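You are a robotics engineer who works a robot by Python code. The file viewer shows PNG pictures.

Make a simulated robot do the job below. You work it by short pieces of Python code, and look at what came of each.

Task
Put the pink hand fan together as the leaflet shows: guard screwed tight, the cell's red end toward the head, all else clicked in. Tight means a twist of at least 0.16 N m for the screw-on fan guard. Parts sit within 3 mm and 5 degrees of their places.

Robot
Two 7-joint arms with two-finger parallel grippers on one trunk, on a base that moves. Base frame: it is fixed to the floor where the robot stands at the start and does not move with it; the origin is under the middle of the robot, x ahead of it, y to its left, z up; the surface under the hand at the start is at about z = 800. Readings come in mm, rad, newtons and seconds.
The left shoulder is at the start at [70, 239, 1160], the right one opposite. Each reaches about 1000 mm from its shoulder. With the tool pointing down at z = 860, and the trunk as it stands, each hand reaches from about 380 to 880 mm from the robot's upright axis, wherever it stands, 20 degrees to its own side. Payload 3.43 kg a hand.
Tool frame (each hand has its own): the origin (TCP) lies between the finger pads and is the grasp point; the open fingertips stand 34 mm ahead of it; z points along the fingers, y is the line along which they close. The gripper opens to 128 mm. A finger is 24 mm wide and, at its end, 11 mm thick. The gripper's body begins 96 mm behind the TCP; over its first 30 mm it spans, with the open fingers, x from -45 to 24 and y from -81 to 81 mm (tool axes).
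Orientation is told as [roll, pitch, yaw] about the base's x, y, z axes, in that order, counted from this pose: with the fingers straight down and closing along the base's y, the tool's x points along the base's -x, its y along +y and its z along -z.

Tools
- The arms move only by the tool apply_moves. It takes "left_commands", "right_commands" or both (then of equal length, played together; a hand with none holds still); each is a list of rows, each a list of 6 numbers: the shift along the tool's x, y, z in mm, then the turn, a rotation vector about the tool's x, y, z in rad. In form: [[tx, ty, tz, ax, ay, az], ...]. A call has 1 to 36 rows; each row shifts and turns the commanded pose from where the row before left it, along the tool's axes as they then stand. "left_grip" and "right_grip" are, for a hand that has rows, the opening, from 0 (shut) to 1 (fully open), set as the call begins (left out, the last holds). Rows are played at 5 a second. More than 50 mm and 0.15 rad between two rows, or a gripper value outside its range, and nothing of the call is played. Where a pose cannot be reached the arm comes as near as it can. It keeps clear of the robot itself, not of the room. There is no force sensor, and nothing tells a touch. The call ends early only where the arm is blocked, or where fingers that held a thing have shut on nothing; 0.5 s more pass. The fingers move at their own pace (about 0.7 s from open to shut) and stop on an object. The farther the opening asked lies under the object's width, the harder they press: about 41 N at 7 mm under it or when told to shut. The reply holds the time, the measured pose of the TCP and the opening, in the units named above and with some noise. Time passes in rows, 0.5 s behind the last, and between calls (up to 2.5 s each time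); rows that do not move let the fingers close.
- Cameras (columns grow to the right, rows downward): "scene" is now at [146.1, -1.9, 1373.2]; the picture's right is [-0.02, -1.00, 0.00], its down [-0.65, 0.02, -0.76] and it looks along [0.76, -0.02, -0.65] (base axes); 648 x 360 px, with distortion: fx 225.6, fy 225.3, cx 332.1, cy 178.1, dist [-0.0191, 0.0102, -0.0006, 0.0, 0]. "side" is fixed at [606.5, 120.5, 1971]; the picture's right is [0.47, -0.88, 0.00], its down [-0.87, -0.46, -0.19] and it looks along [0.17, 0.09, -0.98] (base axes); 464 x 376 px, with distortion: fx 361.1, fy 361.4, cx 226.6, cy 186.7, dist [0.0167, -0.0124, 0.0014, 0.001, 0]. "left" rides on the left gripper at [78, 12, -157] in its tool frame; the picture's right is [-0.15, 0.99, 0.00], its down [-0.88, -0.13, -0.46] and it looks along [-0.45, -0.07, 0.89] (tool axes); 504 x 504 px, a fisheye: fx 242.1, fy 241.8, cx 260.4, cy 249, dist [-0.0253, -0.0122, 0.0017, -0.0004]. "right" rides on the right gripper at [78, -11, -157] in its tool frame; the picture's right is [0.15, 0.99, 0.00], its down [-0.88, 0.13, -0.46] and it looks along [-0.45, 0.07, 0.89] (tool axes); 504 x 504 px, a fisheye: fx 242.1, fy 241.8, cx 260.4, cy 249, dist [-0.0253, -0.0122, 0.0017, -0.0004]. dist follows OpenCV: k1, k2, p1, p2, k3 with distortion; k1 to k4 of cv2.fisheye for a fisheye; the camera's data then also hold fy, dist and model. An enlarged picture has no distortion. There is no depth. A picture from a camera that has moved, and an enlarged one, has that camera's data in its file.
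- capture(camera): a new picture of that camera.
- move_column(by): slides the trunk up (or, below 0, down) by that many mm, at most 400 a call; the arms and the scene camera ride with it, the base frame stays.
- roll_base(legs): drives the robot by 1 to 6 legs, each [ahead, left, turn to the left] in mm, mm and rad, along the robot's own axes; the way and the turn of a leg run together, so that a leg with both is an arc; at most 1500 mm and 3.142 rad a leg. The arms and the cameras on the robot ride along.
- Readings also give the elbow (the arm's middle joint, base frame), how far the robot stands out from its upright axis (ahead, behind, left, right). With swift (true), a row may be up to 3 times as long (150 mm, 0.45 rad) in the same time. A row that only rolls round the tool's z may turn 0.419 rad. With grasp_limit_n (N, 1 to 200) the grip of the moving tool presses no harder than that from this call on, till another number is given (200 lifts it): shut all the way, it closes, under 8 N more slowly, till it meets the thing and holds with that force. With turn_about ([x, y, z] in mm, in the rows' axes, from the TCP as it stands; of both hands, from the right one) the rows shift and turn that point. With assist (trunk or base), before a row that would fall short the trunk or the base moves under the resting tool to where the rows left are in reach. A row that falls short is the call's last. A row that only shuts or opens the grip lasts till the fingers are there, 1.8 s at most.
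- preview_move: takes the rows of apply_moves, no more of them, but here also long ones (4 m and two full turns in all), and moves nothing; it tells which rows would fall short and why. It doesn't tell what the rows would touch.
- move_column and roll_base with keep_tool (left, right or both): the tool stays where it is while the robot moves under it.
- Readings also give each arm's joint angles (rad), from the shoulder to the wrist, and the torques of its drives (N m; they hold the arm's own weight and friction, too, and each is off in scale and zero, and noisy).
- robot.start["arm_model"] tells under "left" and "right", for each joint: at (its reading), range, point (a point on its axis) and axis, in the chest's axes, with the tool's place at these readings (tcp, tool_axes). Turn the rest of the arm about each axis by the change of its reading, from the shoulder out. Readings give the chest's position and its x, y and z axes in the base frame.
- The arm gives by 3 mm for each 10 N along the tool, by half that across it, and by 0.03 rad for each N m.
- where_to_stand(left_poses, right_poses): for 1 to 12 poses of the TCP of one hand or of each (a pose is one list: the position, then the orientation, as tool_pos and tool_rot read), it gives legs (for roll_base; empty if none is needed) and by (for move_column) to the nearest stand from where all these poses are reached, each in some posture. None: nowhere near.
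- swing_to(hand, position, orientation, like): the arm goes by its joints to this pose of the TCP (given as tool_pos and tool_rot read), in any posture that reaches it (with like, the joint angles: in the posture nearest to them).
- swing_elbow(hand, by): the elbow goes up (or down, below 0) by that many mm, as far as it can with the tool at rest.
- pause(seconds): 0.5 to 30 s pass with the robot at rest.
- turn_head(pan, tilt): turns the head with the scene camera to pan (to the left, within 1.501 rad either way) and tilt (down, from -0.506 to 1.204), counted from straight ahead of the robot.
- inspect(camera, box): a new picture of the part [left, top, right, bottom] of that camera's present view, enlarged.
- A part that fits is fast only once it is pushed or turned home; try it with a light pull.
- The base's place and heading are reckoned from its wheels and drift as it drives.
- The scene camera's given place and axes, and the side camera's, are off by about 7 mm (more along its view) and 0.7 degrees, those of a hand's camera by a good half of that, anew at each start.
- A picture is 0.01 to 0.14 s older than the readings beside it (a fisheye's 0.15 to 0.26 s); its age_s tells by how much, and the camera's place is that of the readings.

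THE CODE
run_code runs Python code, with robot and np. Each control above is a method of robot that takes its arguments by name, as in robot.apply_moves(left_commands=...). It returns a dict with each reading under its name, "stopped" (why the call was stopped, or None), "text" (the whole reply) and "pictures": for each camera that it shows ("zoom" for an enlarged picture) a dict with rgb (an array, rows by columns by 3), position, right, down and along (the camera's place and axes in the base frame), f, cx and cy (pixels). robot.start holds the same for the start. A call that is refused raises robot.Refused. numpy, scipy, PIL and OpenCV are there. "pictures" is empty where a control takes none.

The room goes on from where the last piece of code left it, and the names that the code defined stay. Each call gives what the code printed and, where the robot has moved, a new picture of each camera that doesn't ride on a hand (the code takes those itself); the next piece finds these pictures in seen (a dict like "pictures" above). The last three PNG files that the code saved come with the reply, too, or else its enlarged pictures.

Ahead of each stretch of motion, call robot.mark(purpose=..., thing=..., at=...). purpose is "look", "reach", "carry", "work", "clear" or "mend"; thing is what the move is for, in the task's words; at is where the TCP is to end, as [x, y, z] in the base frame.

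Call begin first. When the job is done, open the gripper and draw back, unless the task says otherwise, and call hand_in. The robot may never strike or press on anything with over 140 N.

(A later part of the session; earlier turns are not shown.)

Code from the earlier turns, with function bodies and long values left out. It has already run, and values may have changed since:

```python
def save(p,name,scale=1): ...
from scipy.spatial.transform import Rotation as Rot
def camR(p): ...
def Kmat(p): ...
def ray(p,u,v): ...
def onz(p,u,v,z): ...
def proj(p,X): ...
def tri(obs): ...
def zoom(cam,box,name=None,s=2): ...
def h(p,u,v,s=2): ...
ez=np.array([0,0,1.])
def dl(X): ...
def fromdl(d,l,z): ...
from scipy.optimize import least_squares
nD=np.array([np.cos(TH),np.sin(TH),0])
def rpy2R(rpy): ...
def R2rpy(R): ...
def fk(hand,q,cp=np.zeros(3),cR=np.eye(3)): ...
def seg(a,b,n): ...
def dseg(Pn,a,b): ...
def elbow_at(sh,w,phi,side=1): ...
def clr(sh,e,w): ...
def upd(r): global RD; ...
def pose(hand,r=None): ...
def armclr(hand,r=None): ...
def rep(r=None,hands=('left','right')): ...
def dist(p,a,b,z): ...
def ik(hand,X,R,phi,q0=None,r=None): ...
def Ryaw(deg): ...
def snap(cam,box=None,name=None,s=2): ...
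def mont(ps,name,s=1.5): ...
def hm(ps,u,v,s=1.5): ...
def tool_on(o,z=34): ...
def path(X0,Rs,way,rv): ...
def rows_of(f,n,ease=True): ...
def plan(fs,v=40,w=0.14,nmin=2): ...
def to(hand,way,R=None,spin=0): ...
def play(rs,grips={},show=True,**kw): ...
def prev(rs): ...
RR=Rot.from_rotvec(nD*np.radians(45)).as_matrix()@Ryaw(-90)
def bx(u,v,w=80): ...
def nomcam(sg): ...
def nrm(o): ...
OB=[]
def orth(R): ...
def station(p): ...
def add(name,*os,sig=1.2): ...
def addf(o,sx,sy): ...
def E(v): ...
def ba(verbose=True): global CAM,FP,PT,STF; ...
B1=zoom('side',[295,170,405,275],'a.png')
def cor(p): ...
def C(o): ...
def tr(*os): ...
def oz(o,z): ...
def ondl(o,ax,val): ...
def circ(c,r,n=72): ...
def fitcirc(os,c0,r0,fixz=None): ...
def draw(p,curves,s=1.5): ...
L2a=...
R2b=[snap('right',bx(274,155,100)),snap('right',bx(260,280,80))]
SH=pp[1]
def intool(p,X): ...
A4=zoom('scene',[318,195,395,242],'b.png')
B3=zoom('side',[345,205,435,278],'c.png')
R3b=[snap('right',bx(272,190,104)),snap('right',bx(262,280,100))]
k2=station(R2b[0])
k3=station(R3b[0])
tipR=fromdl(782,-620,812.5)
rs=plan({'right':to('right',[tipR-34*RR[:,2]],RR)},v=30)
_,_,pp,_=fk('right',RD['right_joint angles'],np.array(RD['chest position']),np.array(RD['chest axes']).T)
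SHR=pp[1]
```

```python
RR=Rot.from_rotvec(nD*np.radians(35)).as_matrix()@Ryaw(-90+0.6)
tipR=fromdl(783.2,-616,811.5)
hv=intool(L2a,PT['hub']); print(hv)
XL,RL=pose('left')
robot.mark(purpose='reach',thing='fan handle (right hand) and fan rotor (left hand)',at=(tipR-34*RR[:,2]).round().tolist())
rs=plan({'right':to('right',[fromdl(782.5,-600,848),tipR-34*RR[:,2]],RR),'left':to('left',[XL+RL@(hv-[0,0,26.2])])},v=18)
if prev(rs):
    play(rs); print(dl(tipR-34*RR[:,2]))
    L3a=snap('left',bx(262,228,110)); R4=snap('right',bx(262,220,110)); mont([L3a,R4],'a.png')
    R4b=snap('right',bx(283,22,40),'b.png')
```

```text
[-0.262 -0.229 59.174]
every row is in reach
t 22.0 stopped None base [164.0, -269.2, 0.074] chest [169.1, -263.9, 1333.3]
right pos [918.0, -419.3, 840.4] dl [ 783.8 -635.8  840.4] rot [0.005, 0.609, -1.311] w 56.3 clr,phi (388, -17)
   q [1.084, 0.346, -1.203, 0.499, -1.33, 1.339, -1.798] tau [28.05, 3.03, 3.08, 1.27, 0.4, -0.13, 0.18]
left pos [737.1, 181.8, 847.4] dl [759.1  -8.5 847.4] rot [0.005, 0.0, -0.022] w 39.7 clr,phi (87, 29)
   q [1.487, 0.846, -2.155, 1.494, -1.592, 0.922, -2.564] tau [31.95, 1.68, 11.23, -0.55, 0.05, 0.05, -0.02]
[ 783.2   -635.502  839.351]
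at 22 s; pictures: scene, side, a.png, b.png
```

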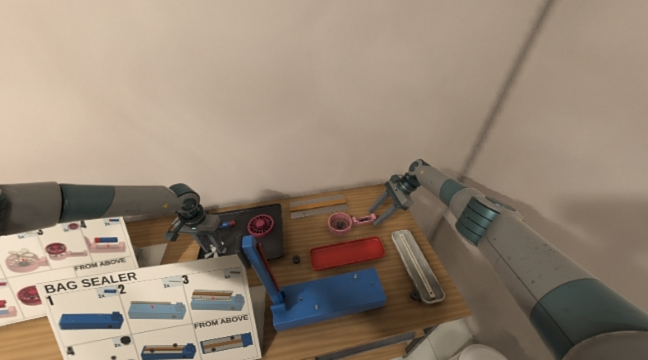

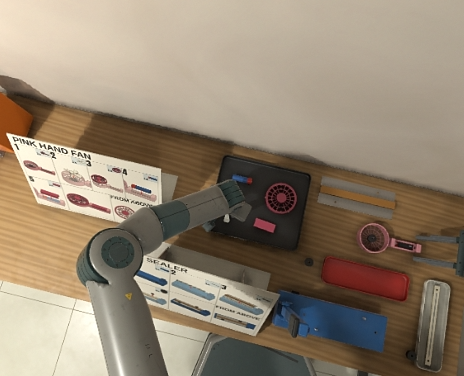

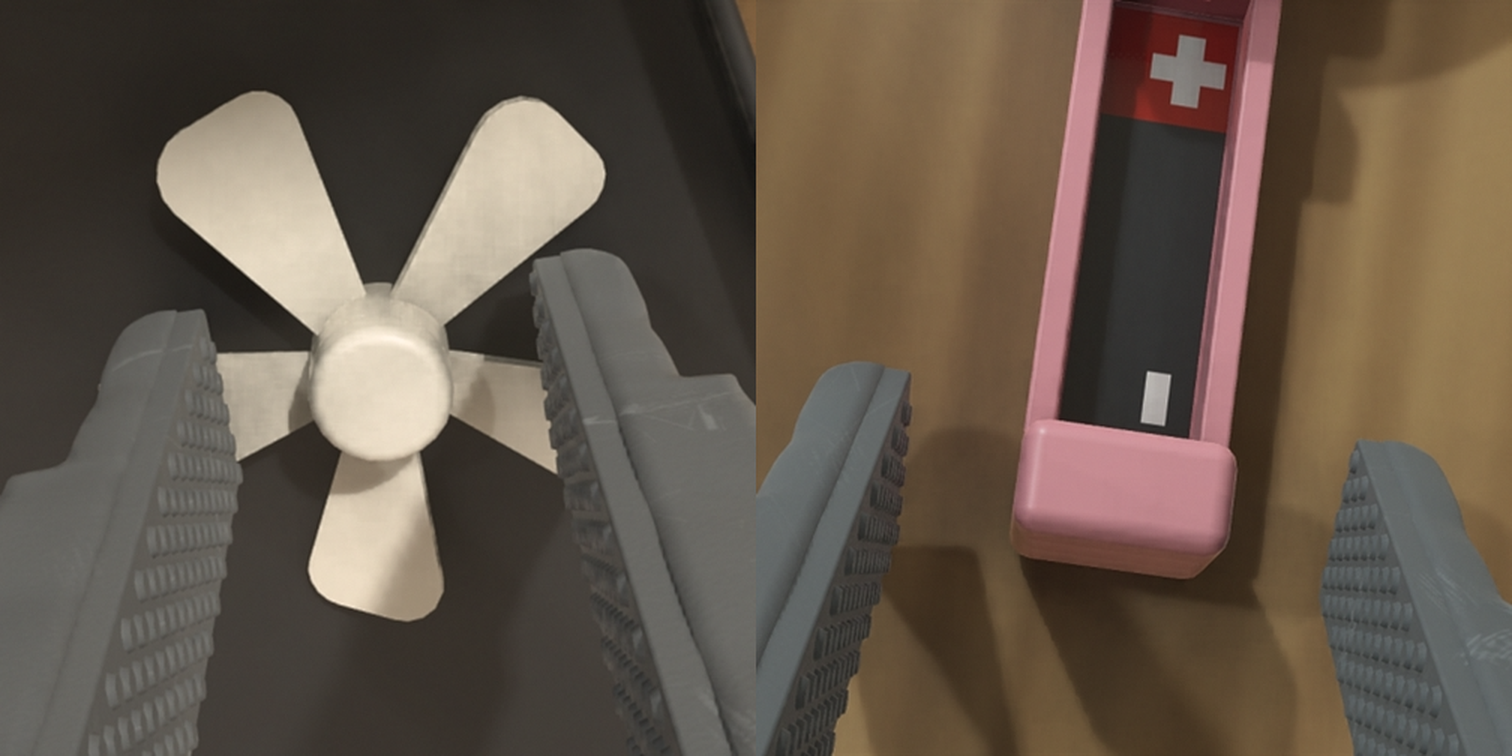

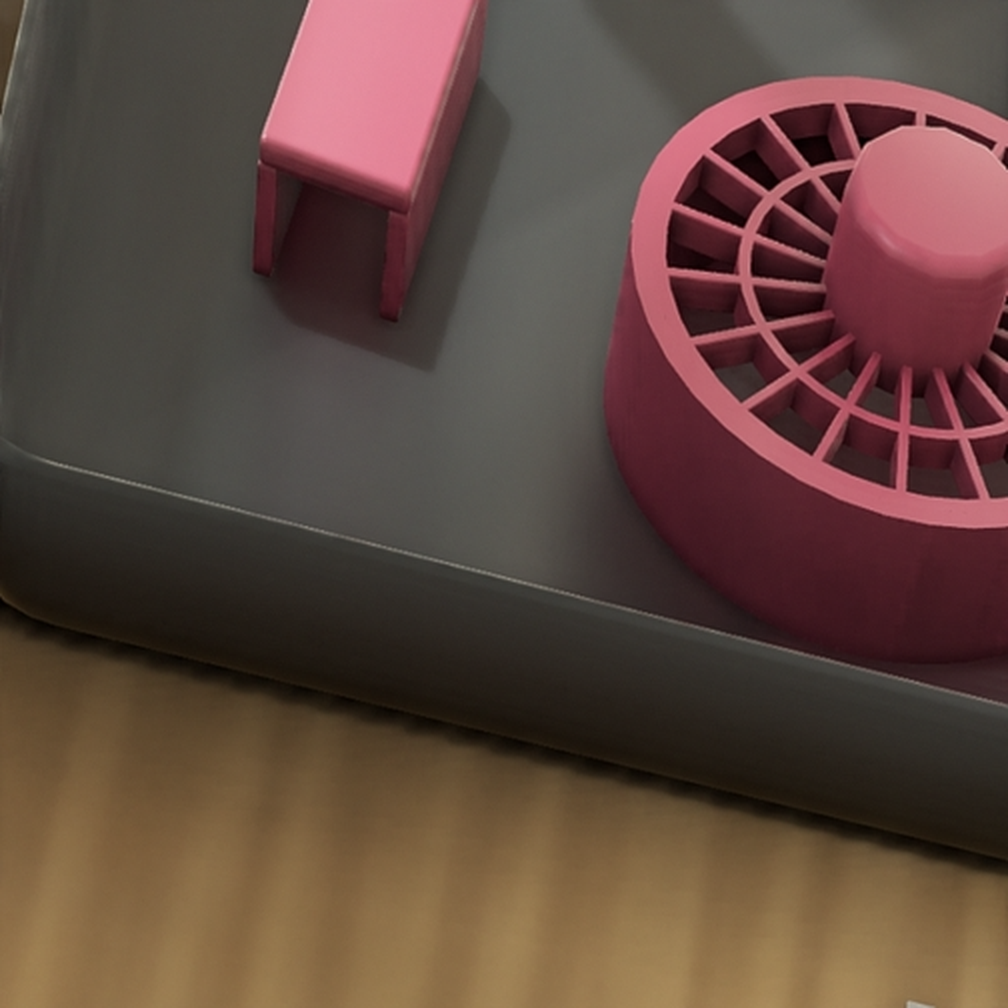

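```python
Z0=[0,0,0,0,0,0]
def tool_pt(o,z):
    c,Rc=CAM[o[0]['cam']]; d=Rc@np.r_[nrm(o),1]; return c+d*(z-c[2])/d[2]
print('hub in tool',tool_pt(hm([L3a,R4],381,393),26))
print('tray edge',oz(h(R4b,300,680),800.5),oz(h(R4b,900,845),800.5), 'red tray',oz(h(B1,320,625),812),oz(h(B1,900,735),812))
play({'left':[Z0],'right':[Z0]},{'left':0,'right':0})
L4a=snap('left',bx(262,228,110)); R5=snap('right',bx(268,190,170)); mont([L4a,R5],'a.png')
```

```text
hub in tool [ 0.339 -0.088 26.   ]
tray edge [ 744.8 -246.6  800.5] [ 854.4 -249.6  800.5] red tray [ 693.8 -356.6  812. ] [ 706.2 -609.4  812. ]
t 23.0 stopped None base [164.0, -269.2, 0.074] chest [169.1, -263.9, 1333.3]
left pos [737.0, 183.1, 846.9] dl [759.4  -7.3 846.9] rot [0.002, 0.001, -0.021] w 16.2 clr,phi (87, 29)
   q [1.485, 0.846, -2.154, 1.492, -1.59, 0.922, -2.569] tau [31.82, 2.04, 11.18, -0.44, 0.04, 0.08, -0.03]
right pos [917.7, -419.6, 840.5] dl [ 783.4 -636.   840.5] rot [0.002, 0.611, -1.312] w 26.1 clr,phi (388, -17)
   q [1.084, 0.346, -1.204, 0.503, -1.33, 1.34, -1.794] tau [29.29, 2.6, 3.1, 1.01, 0.56, 0.03, 0.17]
at 23 s; pictures: scene, side, a.png
```

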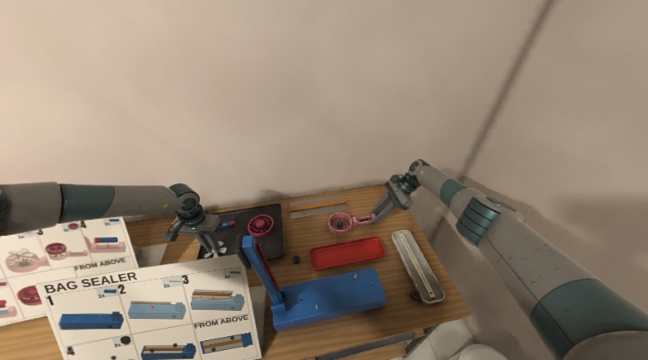

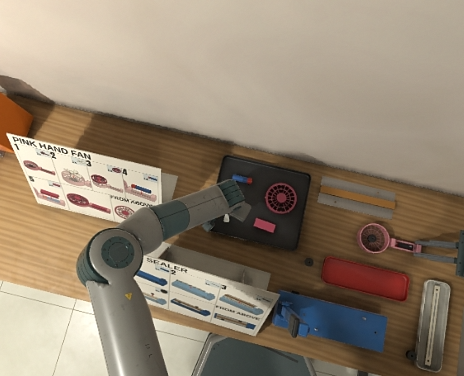

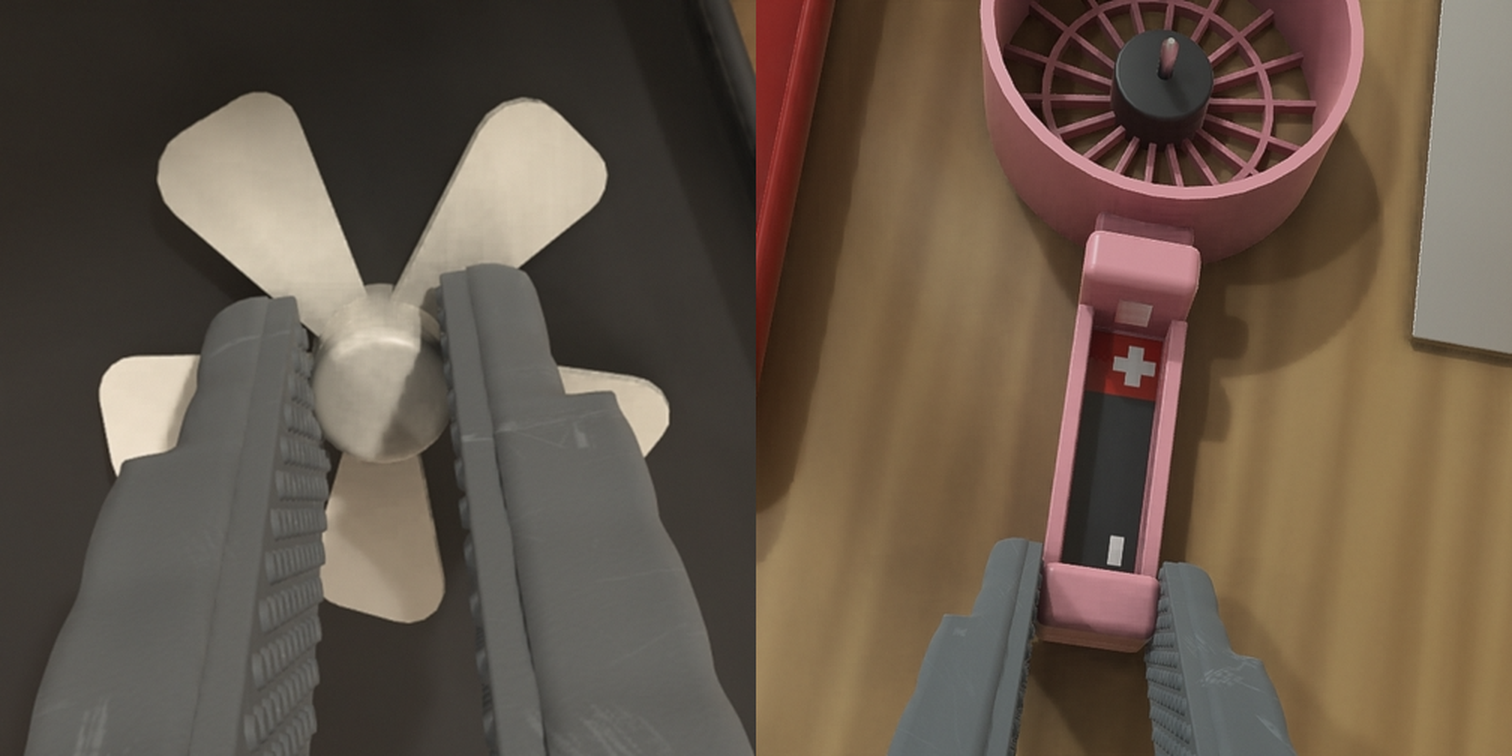

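```python
XL,RL=pose('left'); XR,_=pose('right')
robot.mark(purpose='carry',thing='fan rotor to the fan head (left hand), fan body within reach (right hand)',at=fromdl(769,-320,855).round().tolist())
dv=fromdl(-13,157,0)
rs=plan({'right':to('right',[XR+0.15*dv+3*ez,XR+0.85*dv+3*ez,XR+dv-0.3*ez]),'left':to('left',[fromdl(760,-12,885),fromdl(762,-70,925),fromdl(767,-260,925),fromdl(769,-320.5,905)],Ryaw(-16))},v=36)
if prev(rs):
    play(rs)
    L5=snap('left',None,'a.png'); L5a=snap('left',bx(262,210,120),'b.png'); R6=snap('right',bx(275,100,150),'c.png')
```

```text
every row is in reach
t 27.2 stopped None base [164.0, -269.2, 0.074] chest [170.7, -265.1, 1335.9]
right pos [866.4, -269.9, 839.7] dl [ 771.2 -478.2  839.7] rot [0.002, 0.611, -1.312] w 26.1 clr,phi (378, -18)
   q [1.026, 0.319, -1.278, 0.92, -1.435, 1.154, -1.375] tau [28.58, -0.02, 5.9, 2.46, 0.7, -0.41, 0.27]
left pos [824.6, -116.3, 905.4] dl [ 769.2 -319.1  905.4] rot [-0.001, -0.006, -0.03] w 16.2 clr,phi (116, 23)
   q [1.527, 0.302, -2.049, 1.356, -1.51, 1.075, -2.197] tau [39.87, -0.15, 12.51, -1.05, 0.07, 0.15, -0.06]
at 27 s; pictures: scene, side, a.png, b.png, c.png
```

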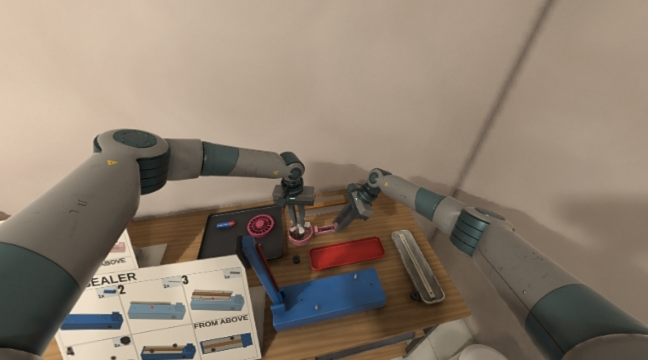

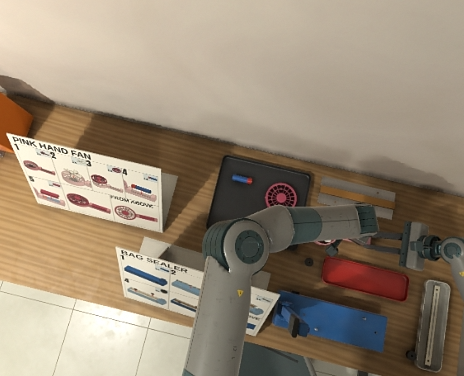

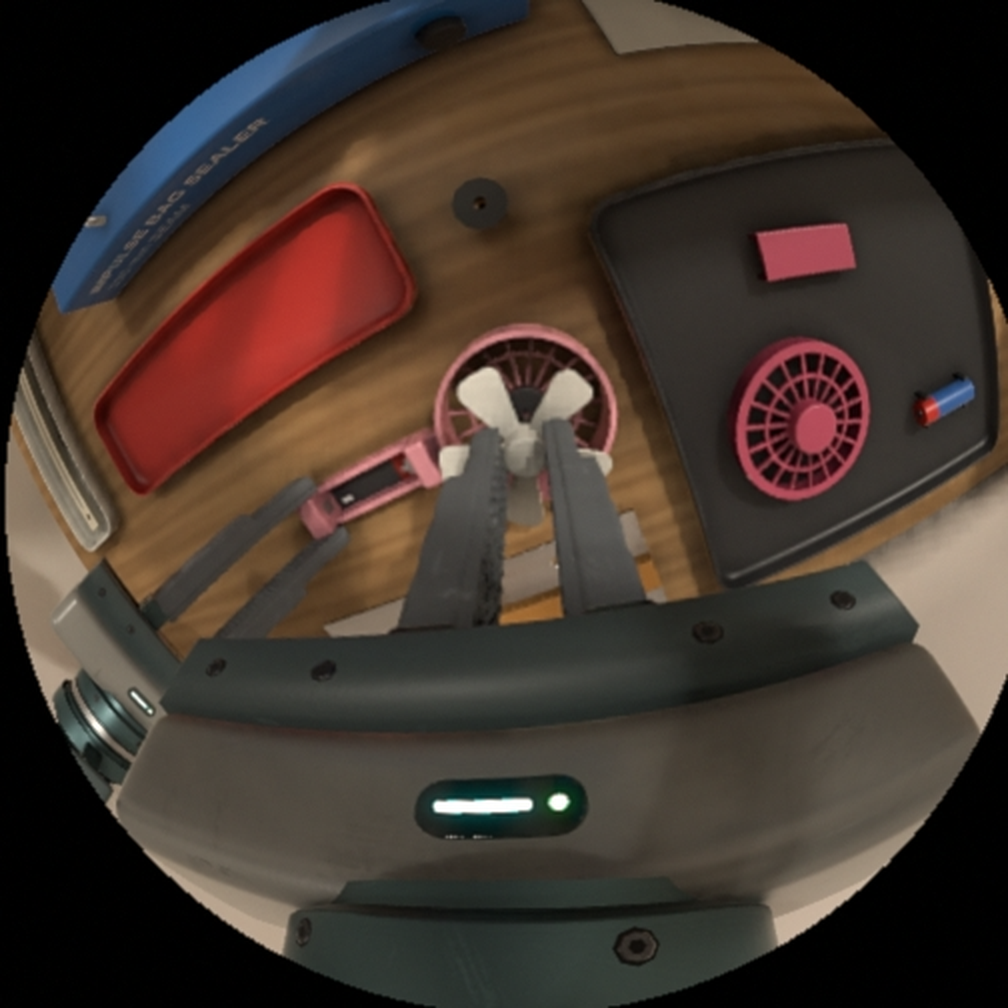

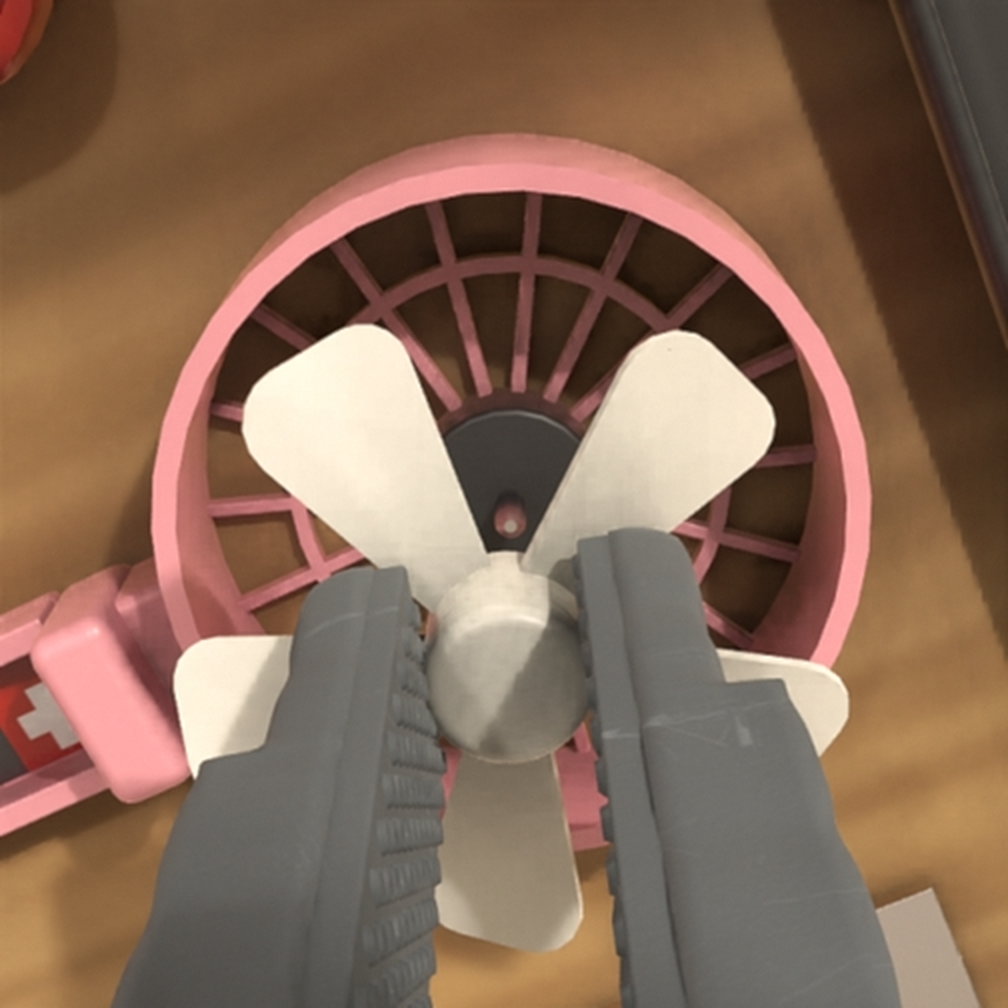

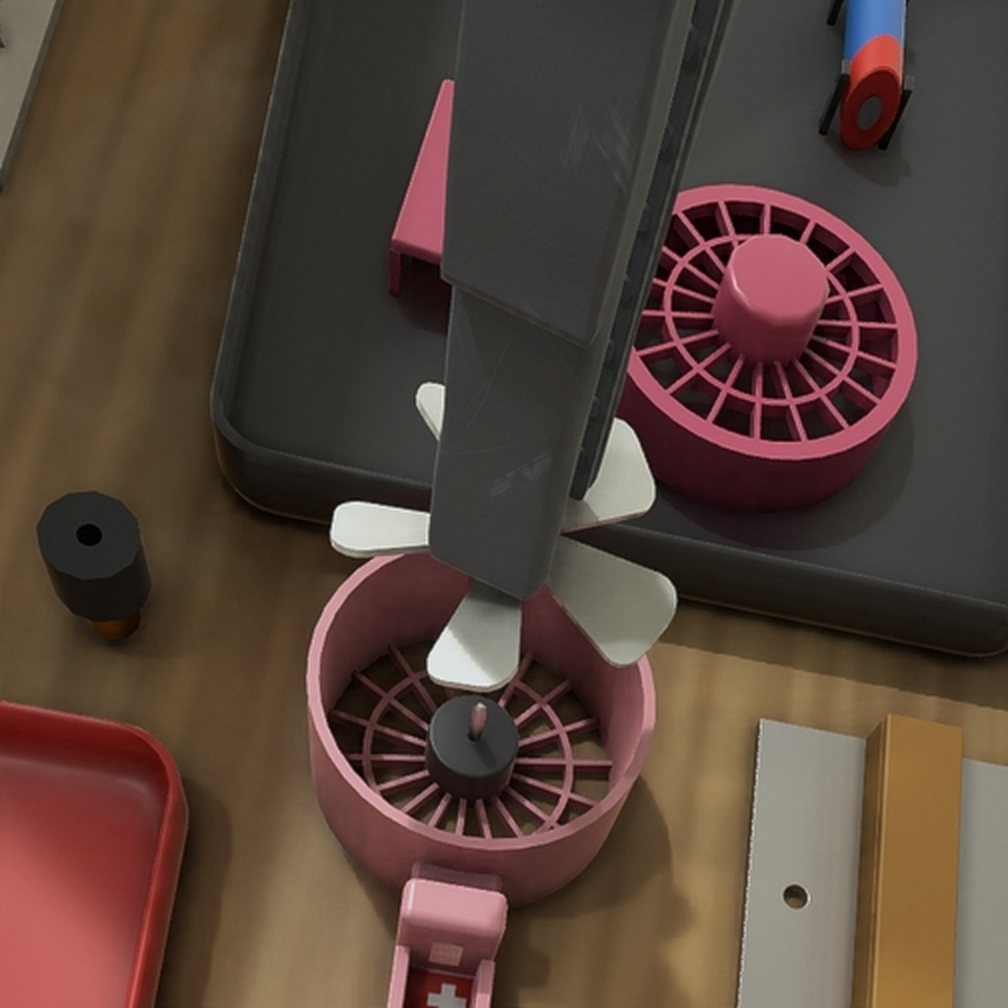

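```python
L5b=[snap('left',bx(240,102,70)),snap('left',bx(402,128,70))]
L5c=[snap('left',bx(400,210,96)),snap('left',bx(468,200,50))]
R6b=[snap('right',bx(270,135,70)),snap('left',bx(180,250,90))]
mont(L5b,'a.png');mont(L5c,'b.png');mont(R6b,'c.png')
```

```text
at 27 s; pictures: a.png, b.png, c.png
```

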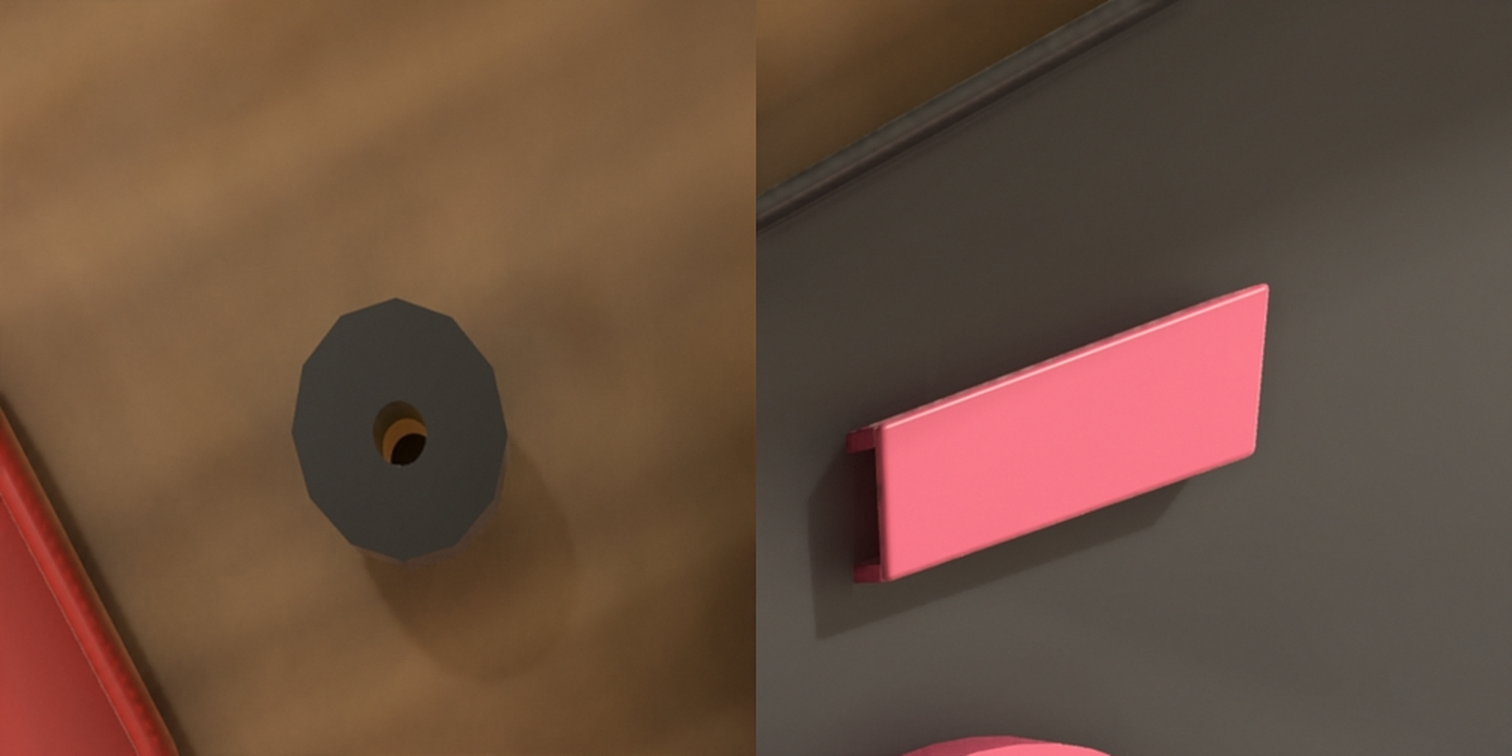

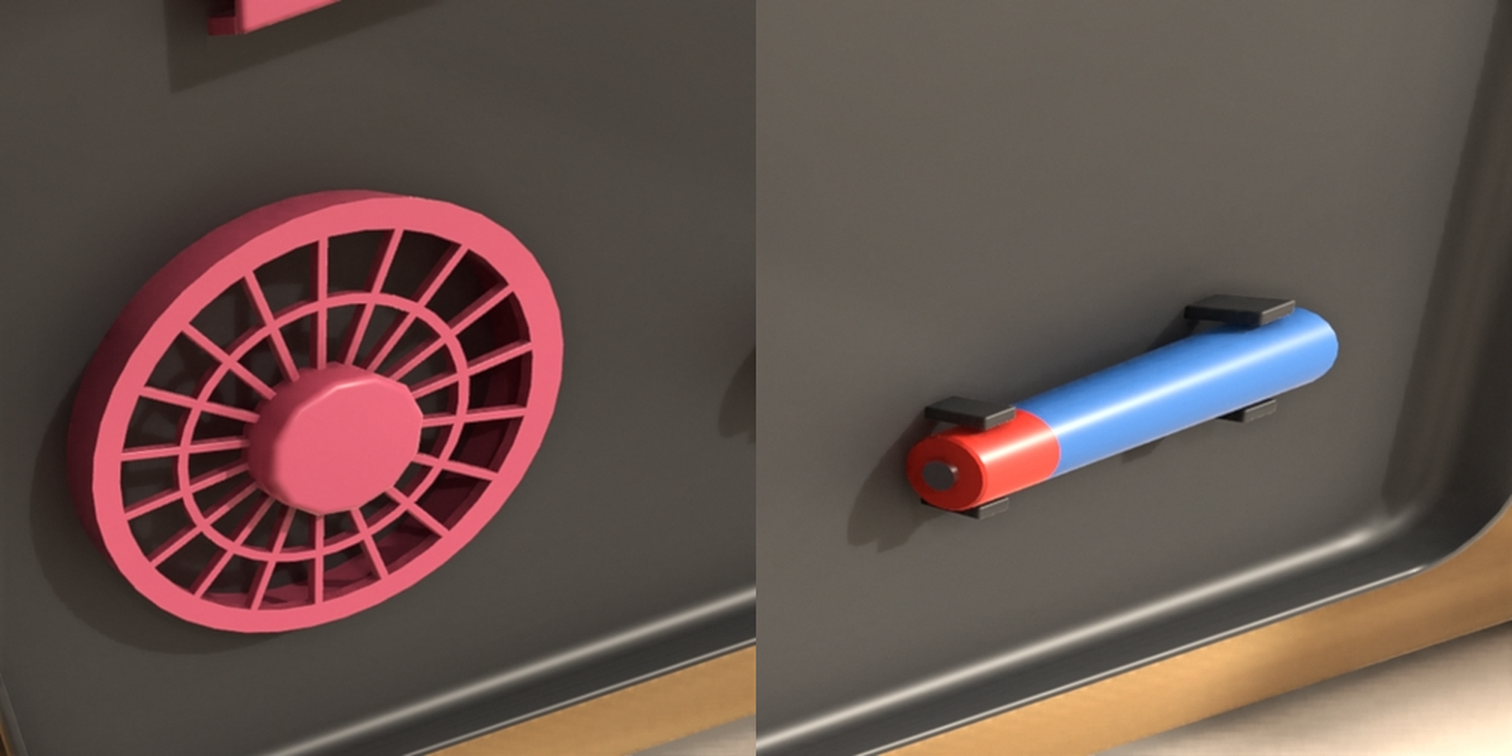

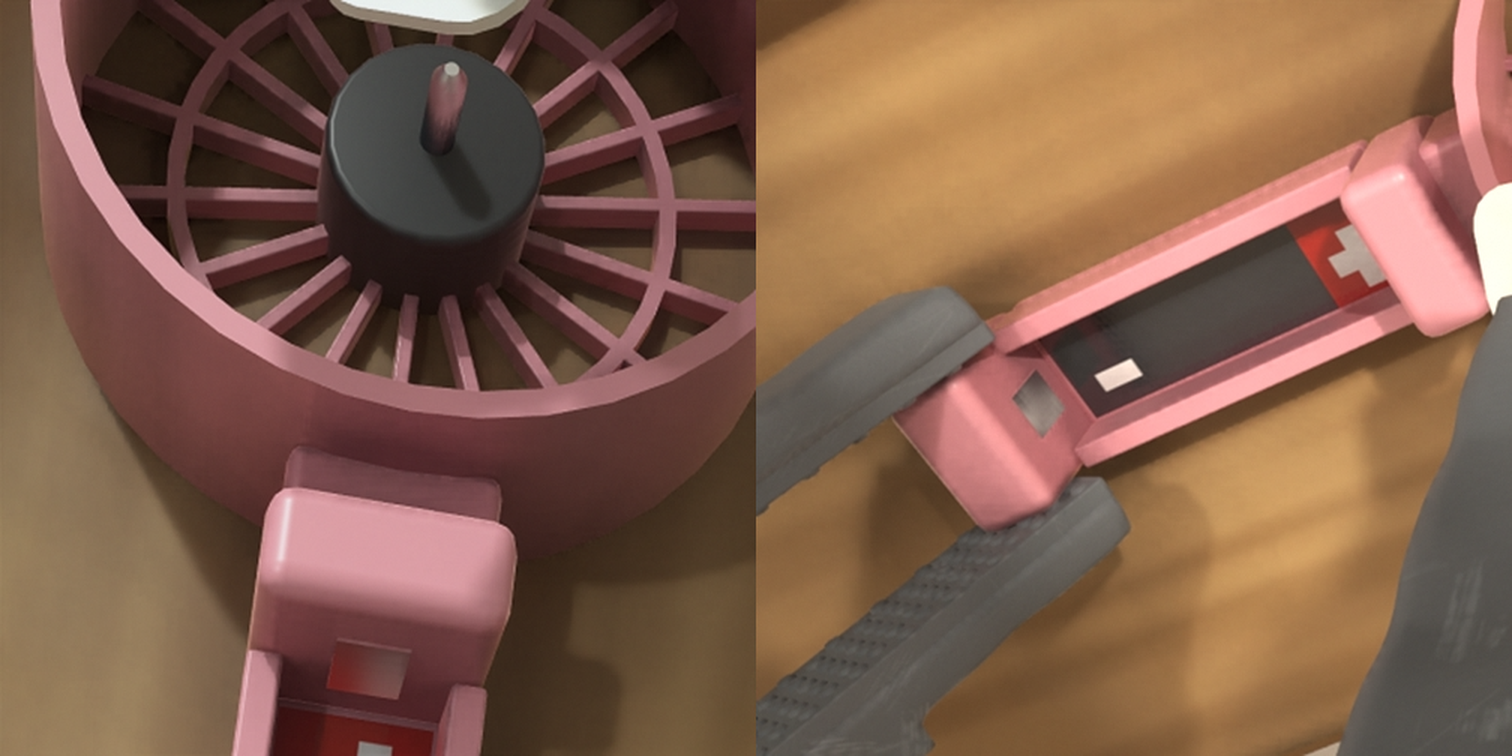

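```python
add('nut',hm(L5b,400,432),h(R6,89,534)); add('hole1',h(R6,796,896)); add('pl_c1',h(R6,761,719),h(L5a,932,888))
add('cov_nl',hm(L5b,1269,282),h(R6,444,78),sig=3);add('cov_fl',hm(L5b,1255,452),sig=3);add('cov_nr',hm(L5b,880,424),h(R6,392,235),sig=3);add('cov_fr',hm(L5b,888,581),sig=3)
add('knob',hm(L5c,348,444),h(R6,778,277),sig=2); add('cellnub',hm(L5c,937,474),h(R6,870,111),sig=2)
add('shaft3',h(L5a,510.5,525),hm(R6b,452,69))
ba(False)
for n in ('shaft3','knob','cellnub','nut','hole1'): print(n,dl(PT[n]))
sv=intool(L5a,PT['shaft3']); print('shaft in tool',sv)
print('hub top',tool_pt(h(L5a,508,684),26),'hub bottom near edge',tool_pt(h(L5a,506,551),40.3), 'far top edge',tool_pt(h(L5a,507,765),27))
print(dl(STF[station(L5a)][0]),R2rpy(STF[station(L5a)][1]))
ring=fitcirc([h(L5a,151,520),h(L5a,872,520),h(L5a,510,161),h(L5a,255,264),h(L5a,770,268),h(L5a,585,850),hm(R6b,510,417),hm(R6b,100,226),hm(R6b,270,358),h(R6,307,665),h(R6,656,710)],PT['shaft3'],46)
print('ring in tool',intool(L5a,ring[:3]))
Xs,Rs=STF[station(L5a)]
def tcirc(c,r): return circ(c,r)@Rs.T+Xs
cs=[tcirc([0,0,26.3],9),tcirc([0,0,40.3],9),tcirc([0,0,38],38.5),circ(ring[:3],46),np.array([[12,-19.5,34],[-12,-19.5,34],[-12,-9,34],[-12,-9,0]])@Rs.T+Xs]
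save(draw(L5a,cs,2),'a.png');save(draw(R6,cs,2),'b.png')
```

```text
rms 0.28 0.73 pad [11.785  0.877 33.995]
left [  73.149    9.491 -153.298] +- [0.663 0.44  0.715] rot [ 0.001 -0.003  0.006] +- [0.003 0.002 0.001]
right [  80.887  -12.485 -154.026] +- [0.482 0.462 0.707] rot [ 0.004  0.003 -0.011] +- [0.002 0.002 0.001]
shaft3 [ 769.778 -320.213  821.827]
knob [ 838.98  -167.224  828.48 ]
cellnub [872.211 -63.367 813.341]
nut [ 661.235 -293.431  822.94 ]
hole1 [ 871.151 -344.538  802.98 ]
shaft in tool [-1.231  0.534 83.69 ]
hub top [-0.008 -0.062 26.   ] hub bottom near edge [ 9.525  1.288 40.3  ] far top edge [-9.598 -1.616 27.   ]
[ 768.262 -320.075  905.514] [-0.003 -0.003 -0.029]
circle [ 769.72 -320.29  828.07] r 46.21 res 0.81
ring in tool [-1.216  0.424 77.447]
at 27 s; pictures: a.png, b.png
```

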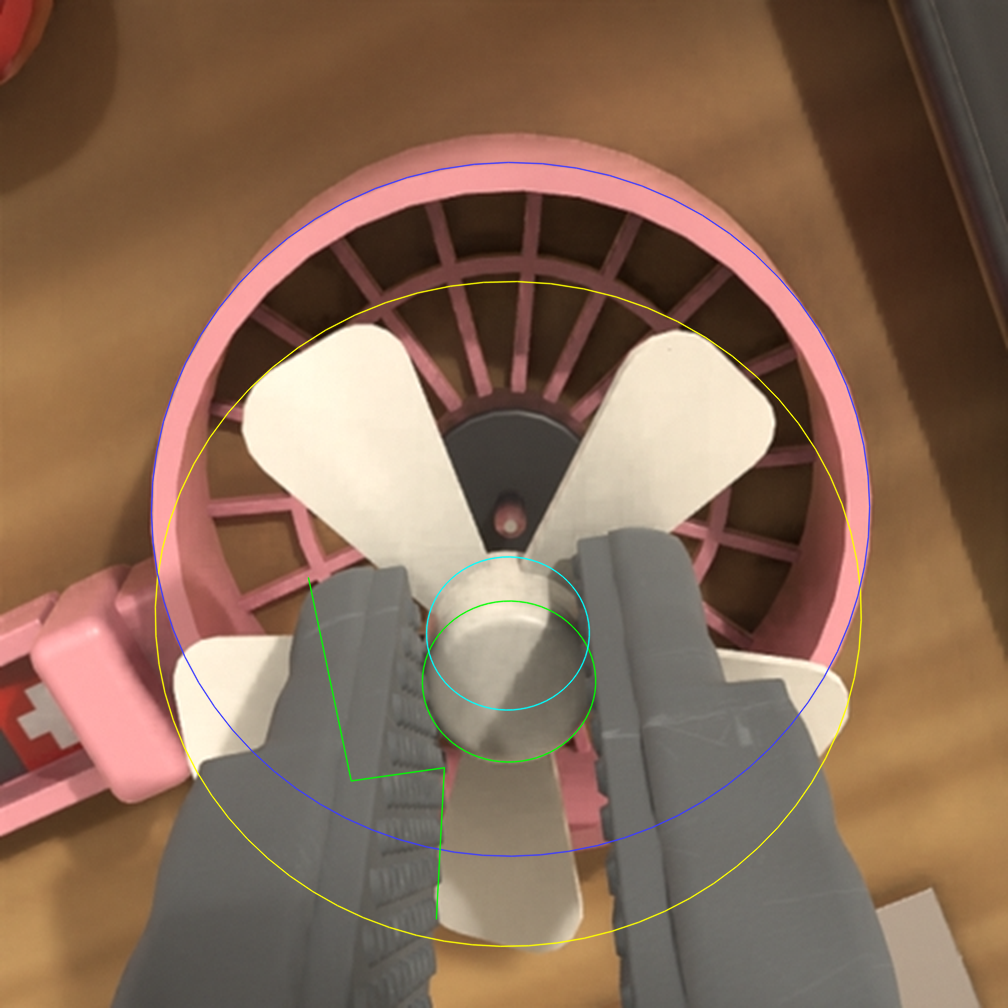

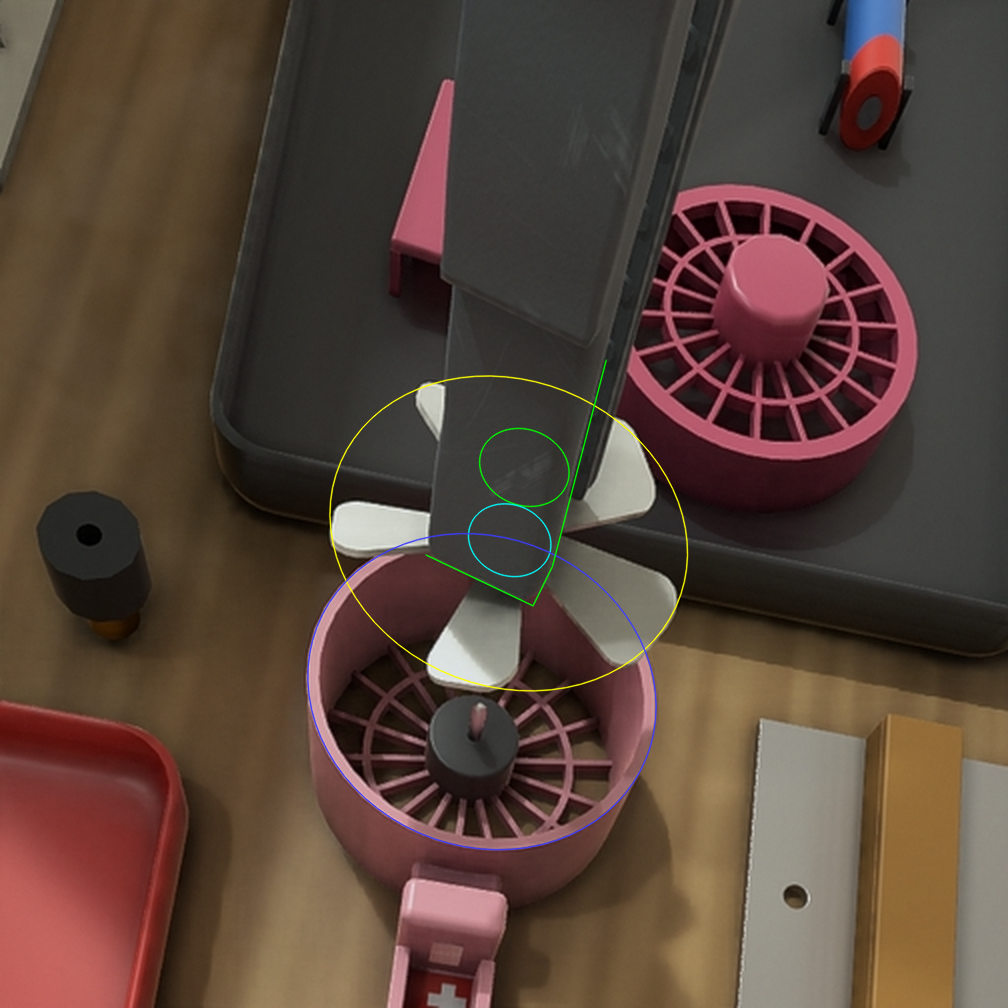

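```python
def rel(v,rv=(0,0,0),n=3): 
    return rows_of(lambda u:(np.array(v,float)*u,E(np.array(rv,float)*u)),n)
play({'left':rel([-1.2,0.5,39.5],n=4)})
L6a=snap('left',bx(262,222,130),'a.png'); R7=snap('right',bx(272,115,90),'b.png')
```

```text
t 28.5 stopped None base [164.0, -269.1, 0.074] chest [170.8, -265.2, 1335.9]
left pos [827.7, -116.2, 865.6] dl [ 772.2 -319.7  865.6] rot [-0.001, -0.006, -0.03] w 16.2 clr,phi (99, 23)
   q [1.461, 0.279, -2.058, 1.285, -1.534, 1.038, -2.227] tau [39.01, -1.08, 11.62, -1.75, -0.01, -0.03, 0.01]
at 28 s; pictures: scene, side, a.png, b.png
```

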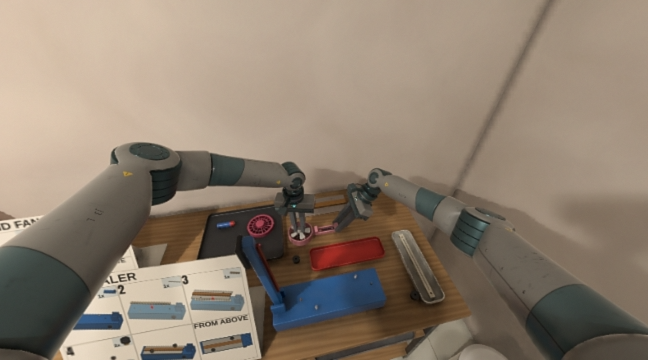

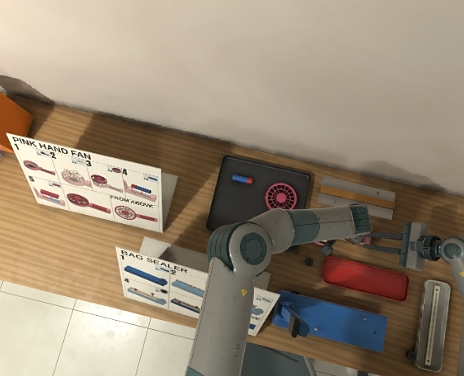

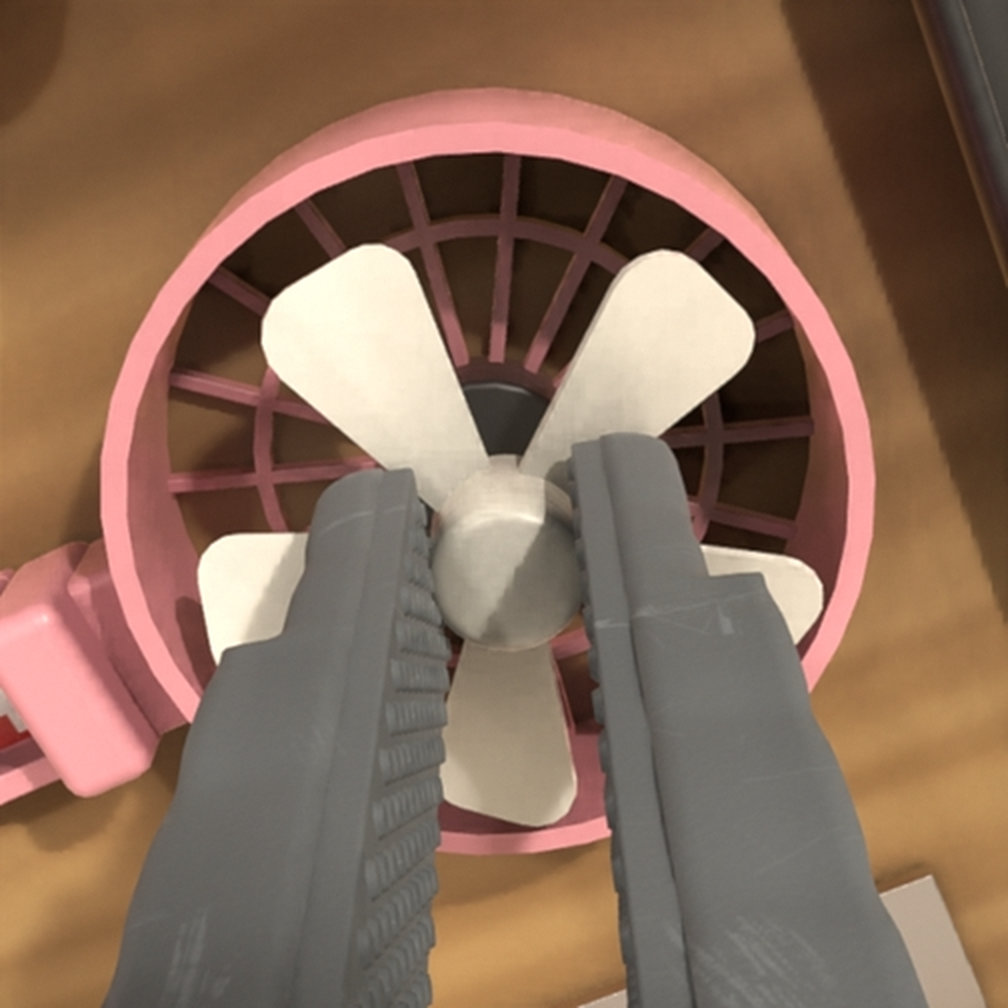

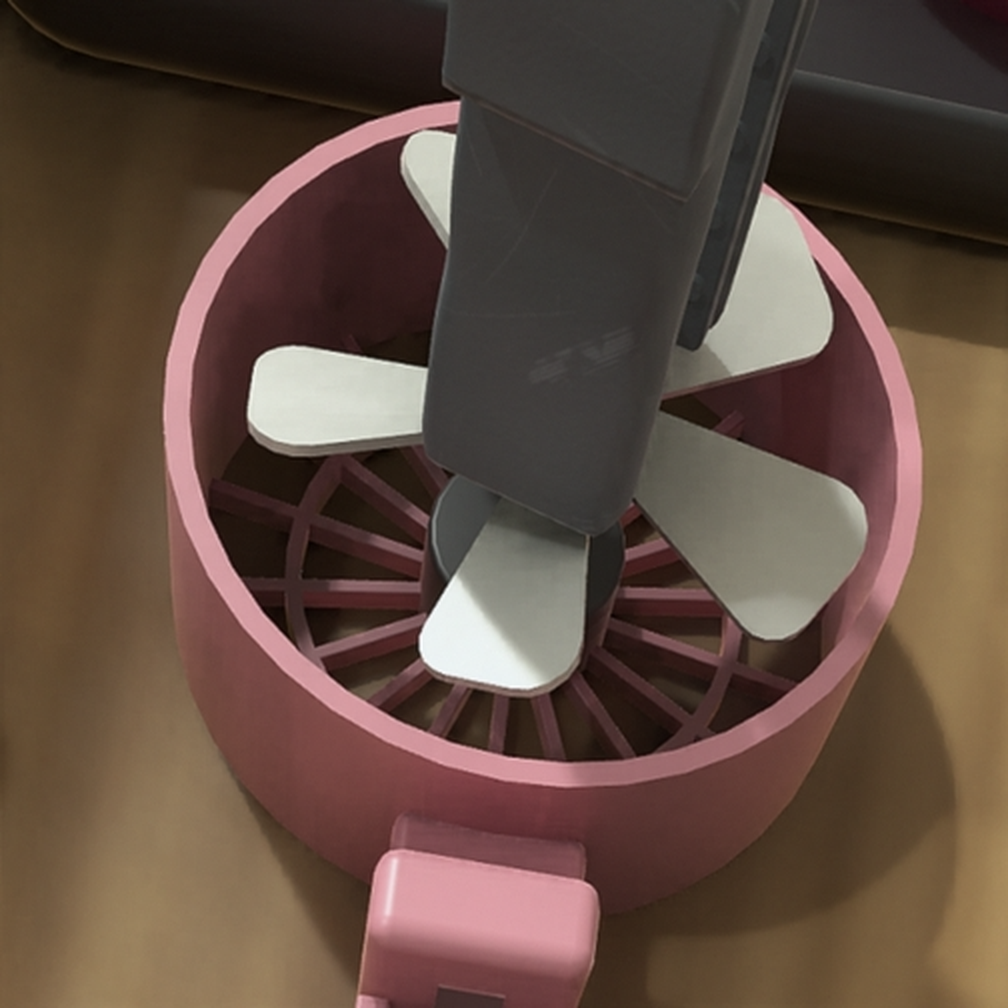

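```python
def fit_tool_circ(os,r,z0):
    def f(x): return [np.linalg.norm(tool_pt(o,x[2])[:2]-x[:2])-r for o in os]
    s=least_squares(f,[0,0,z0]); return s.x,np.abs(s.fun).max().round(2)
print(fit_tool_circ([h(L5a,151,520),h(L5a,872,520),h(L5a,510,161),h(L5a,255,264),h(L5a,770,268),h(L5a,585,850)],46.1,77))
print(fit_tool_circ([h(L6a,100,490),h(L6a,876,490),h(L6a,490,122),h(L6a,490,854),h(L6a,160,680),h(L6a,822,676)],46.1,38))
upd(robot.pause(seconds=0.5)); rep()
L6b=snap('left',bx(262,222,130),'a.png'); R7b=snap('right',bx(272,115,90),'b.png')
```

```text
(array([-1.21 ,  0.542, 77.065]), np.float64(0.15))
(array([ 0.877, -2.112, 41.22 ]), np.float64(0.17))
t 29.0 stopped None base [164.0, -269.2, 0.074] chest [170.7, -265.2, 1335.9]
left pos [827.6, -116.3, 865.5] dl [ 772.1 -319.8  865.5] rot [-0.001, -0.006, -0.03] w 16.2 clr,phi (99, 23)
   q [1.461, 0.279, -2.058, 1.285, -1.534, 1.038, -2.227] tau [39.37, 0.18, 11.81, -1.36, 0.07, 0.08, -0.07]
right pos [865.9, -270.1, 840.0] dl [ 770.7 -478.3  840. ] rot [0.004, 0.611, -1.312] w 26.1 clr,phi (379, -18)
   q [1.026, 0.321, -1.278, 0.925, -1.435, 1.152, -1.374] tau [27.58, 0.88, 6.55, 2.17, 0.73, -0.39, 0.21]
at 29 s; pictures: scene, side, a.png, b.png
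```

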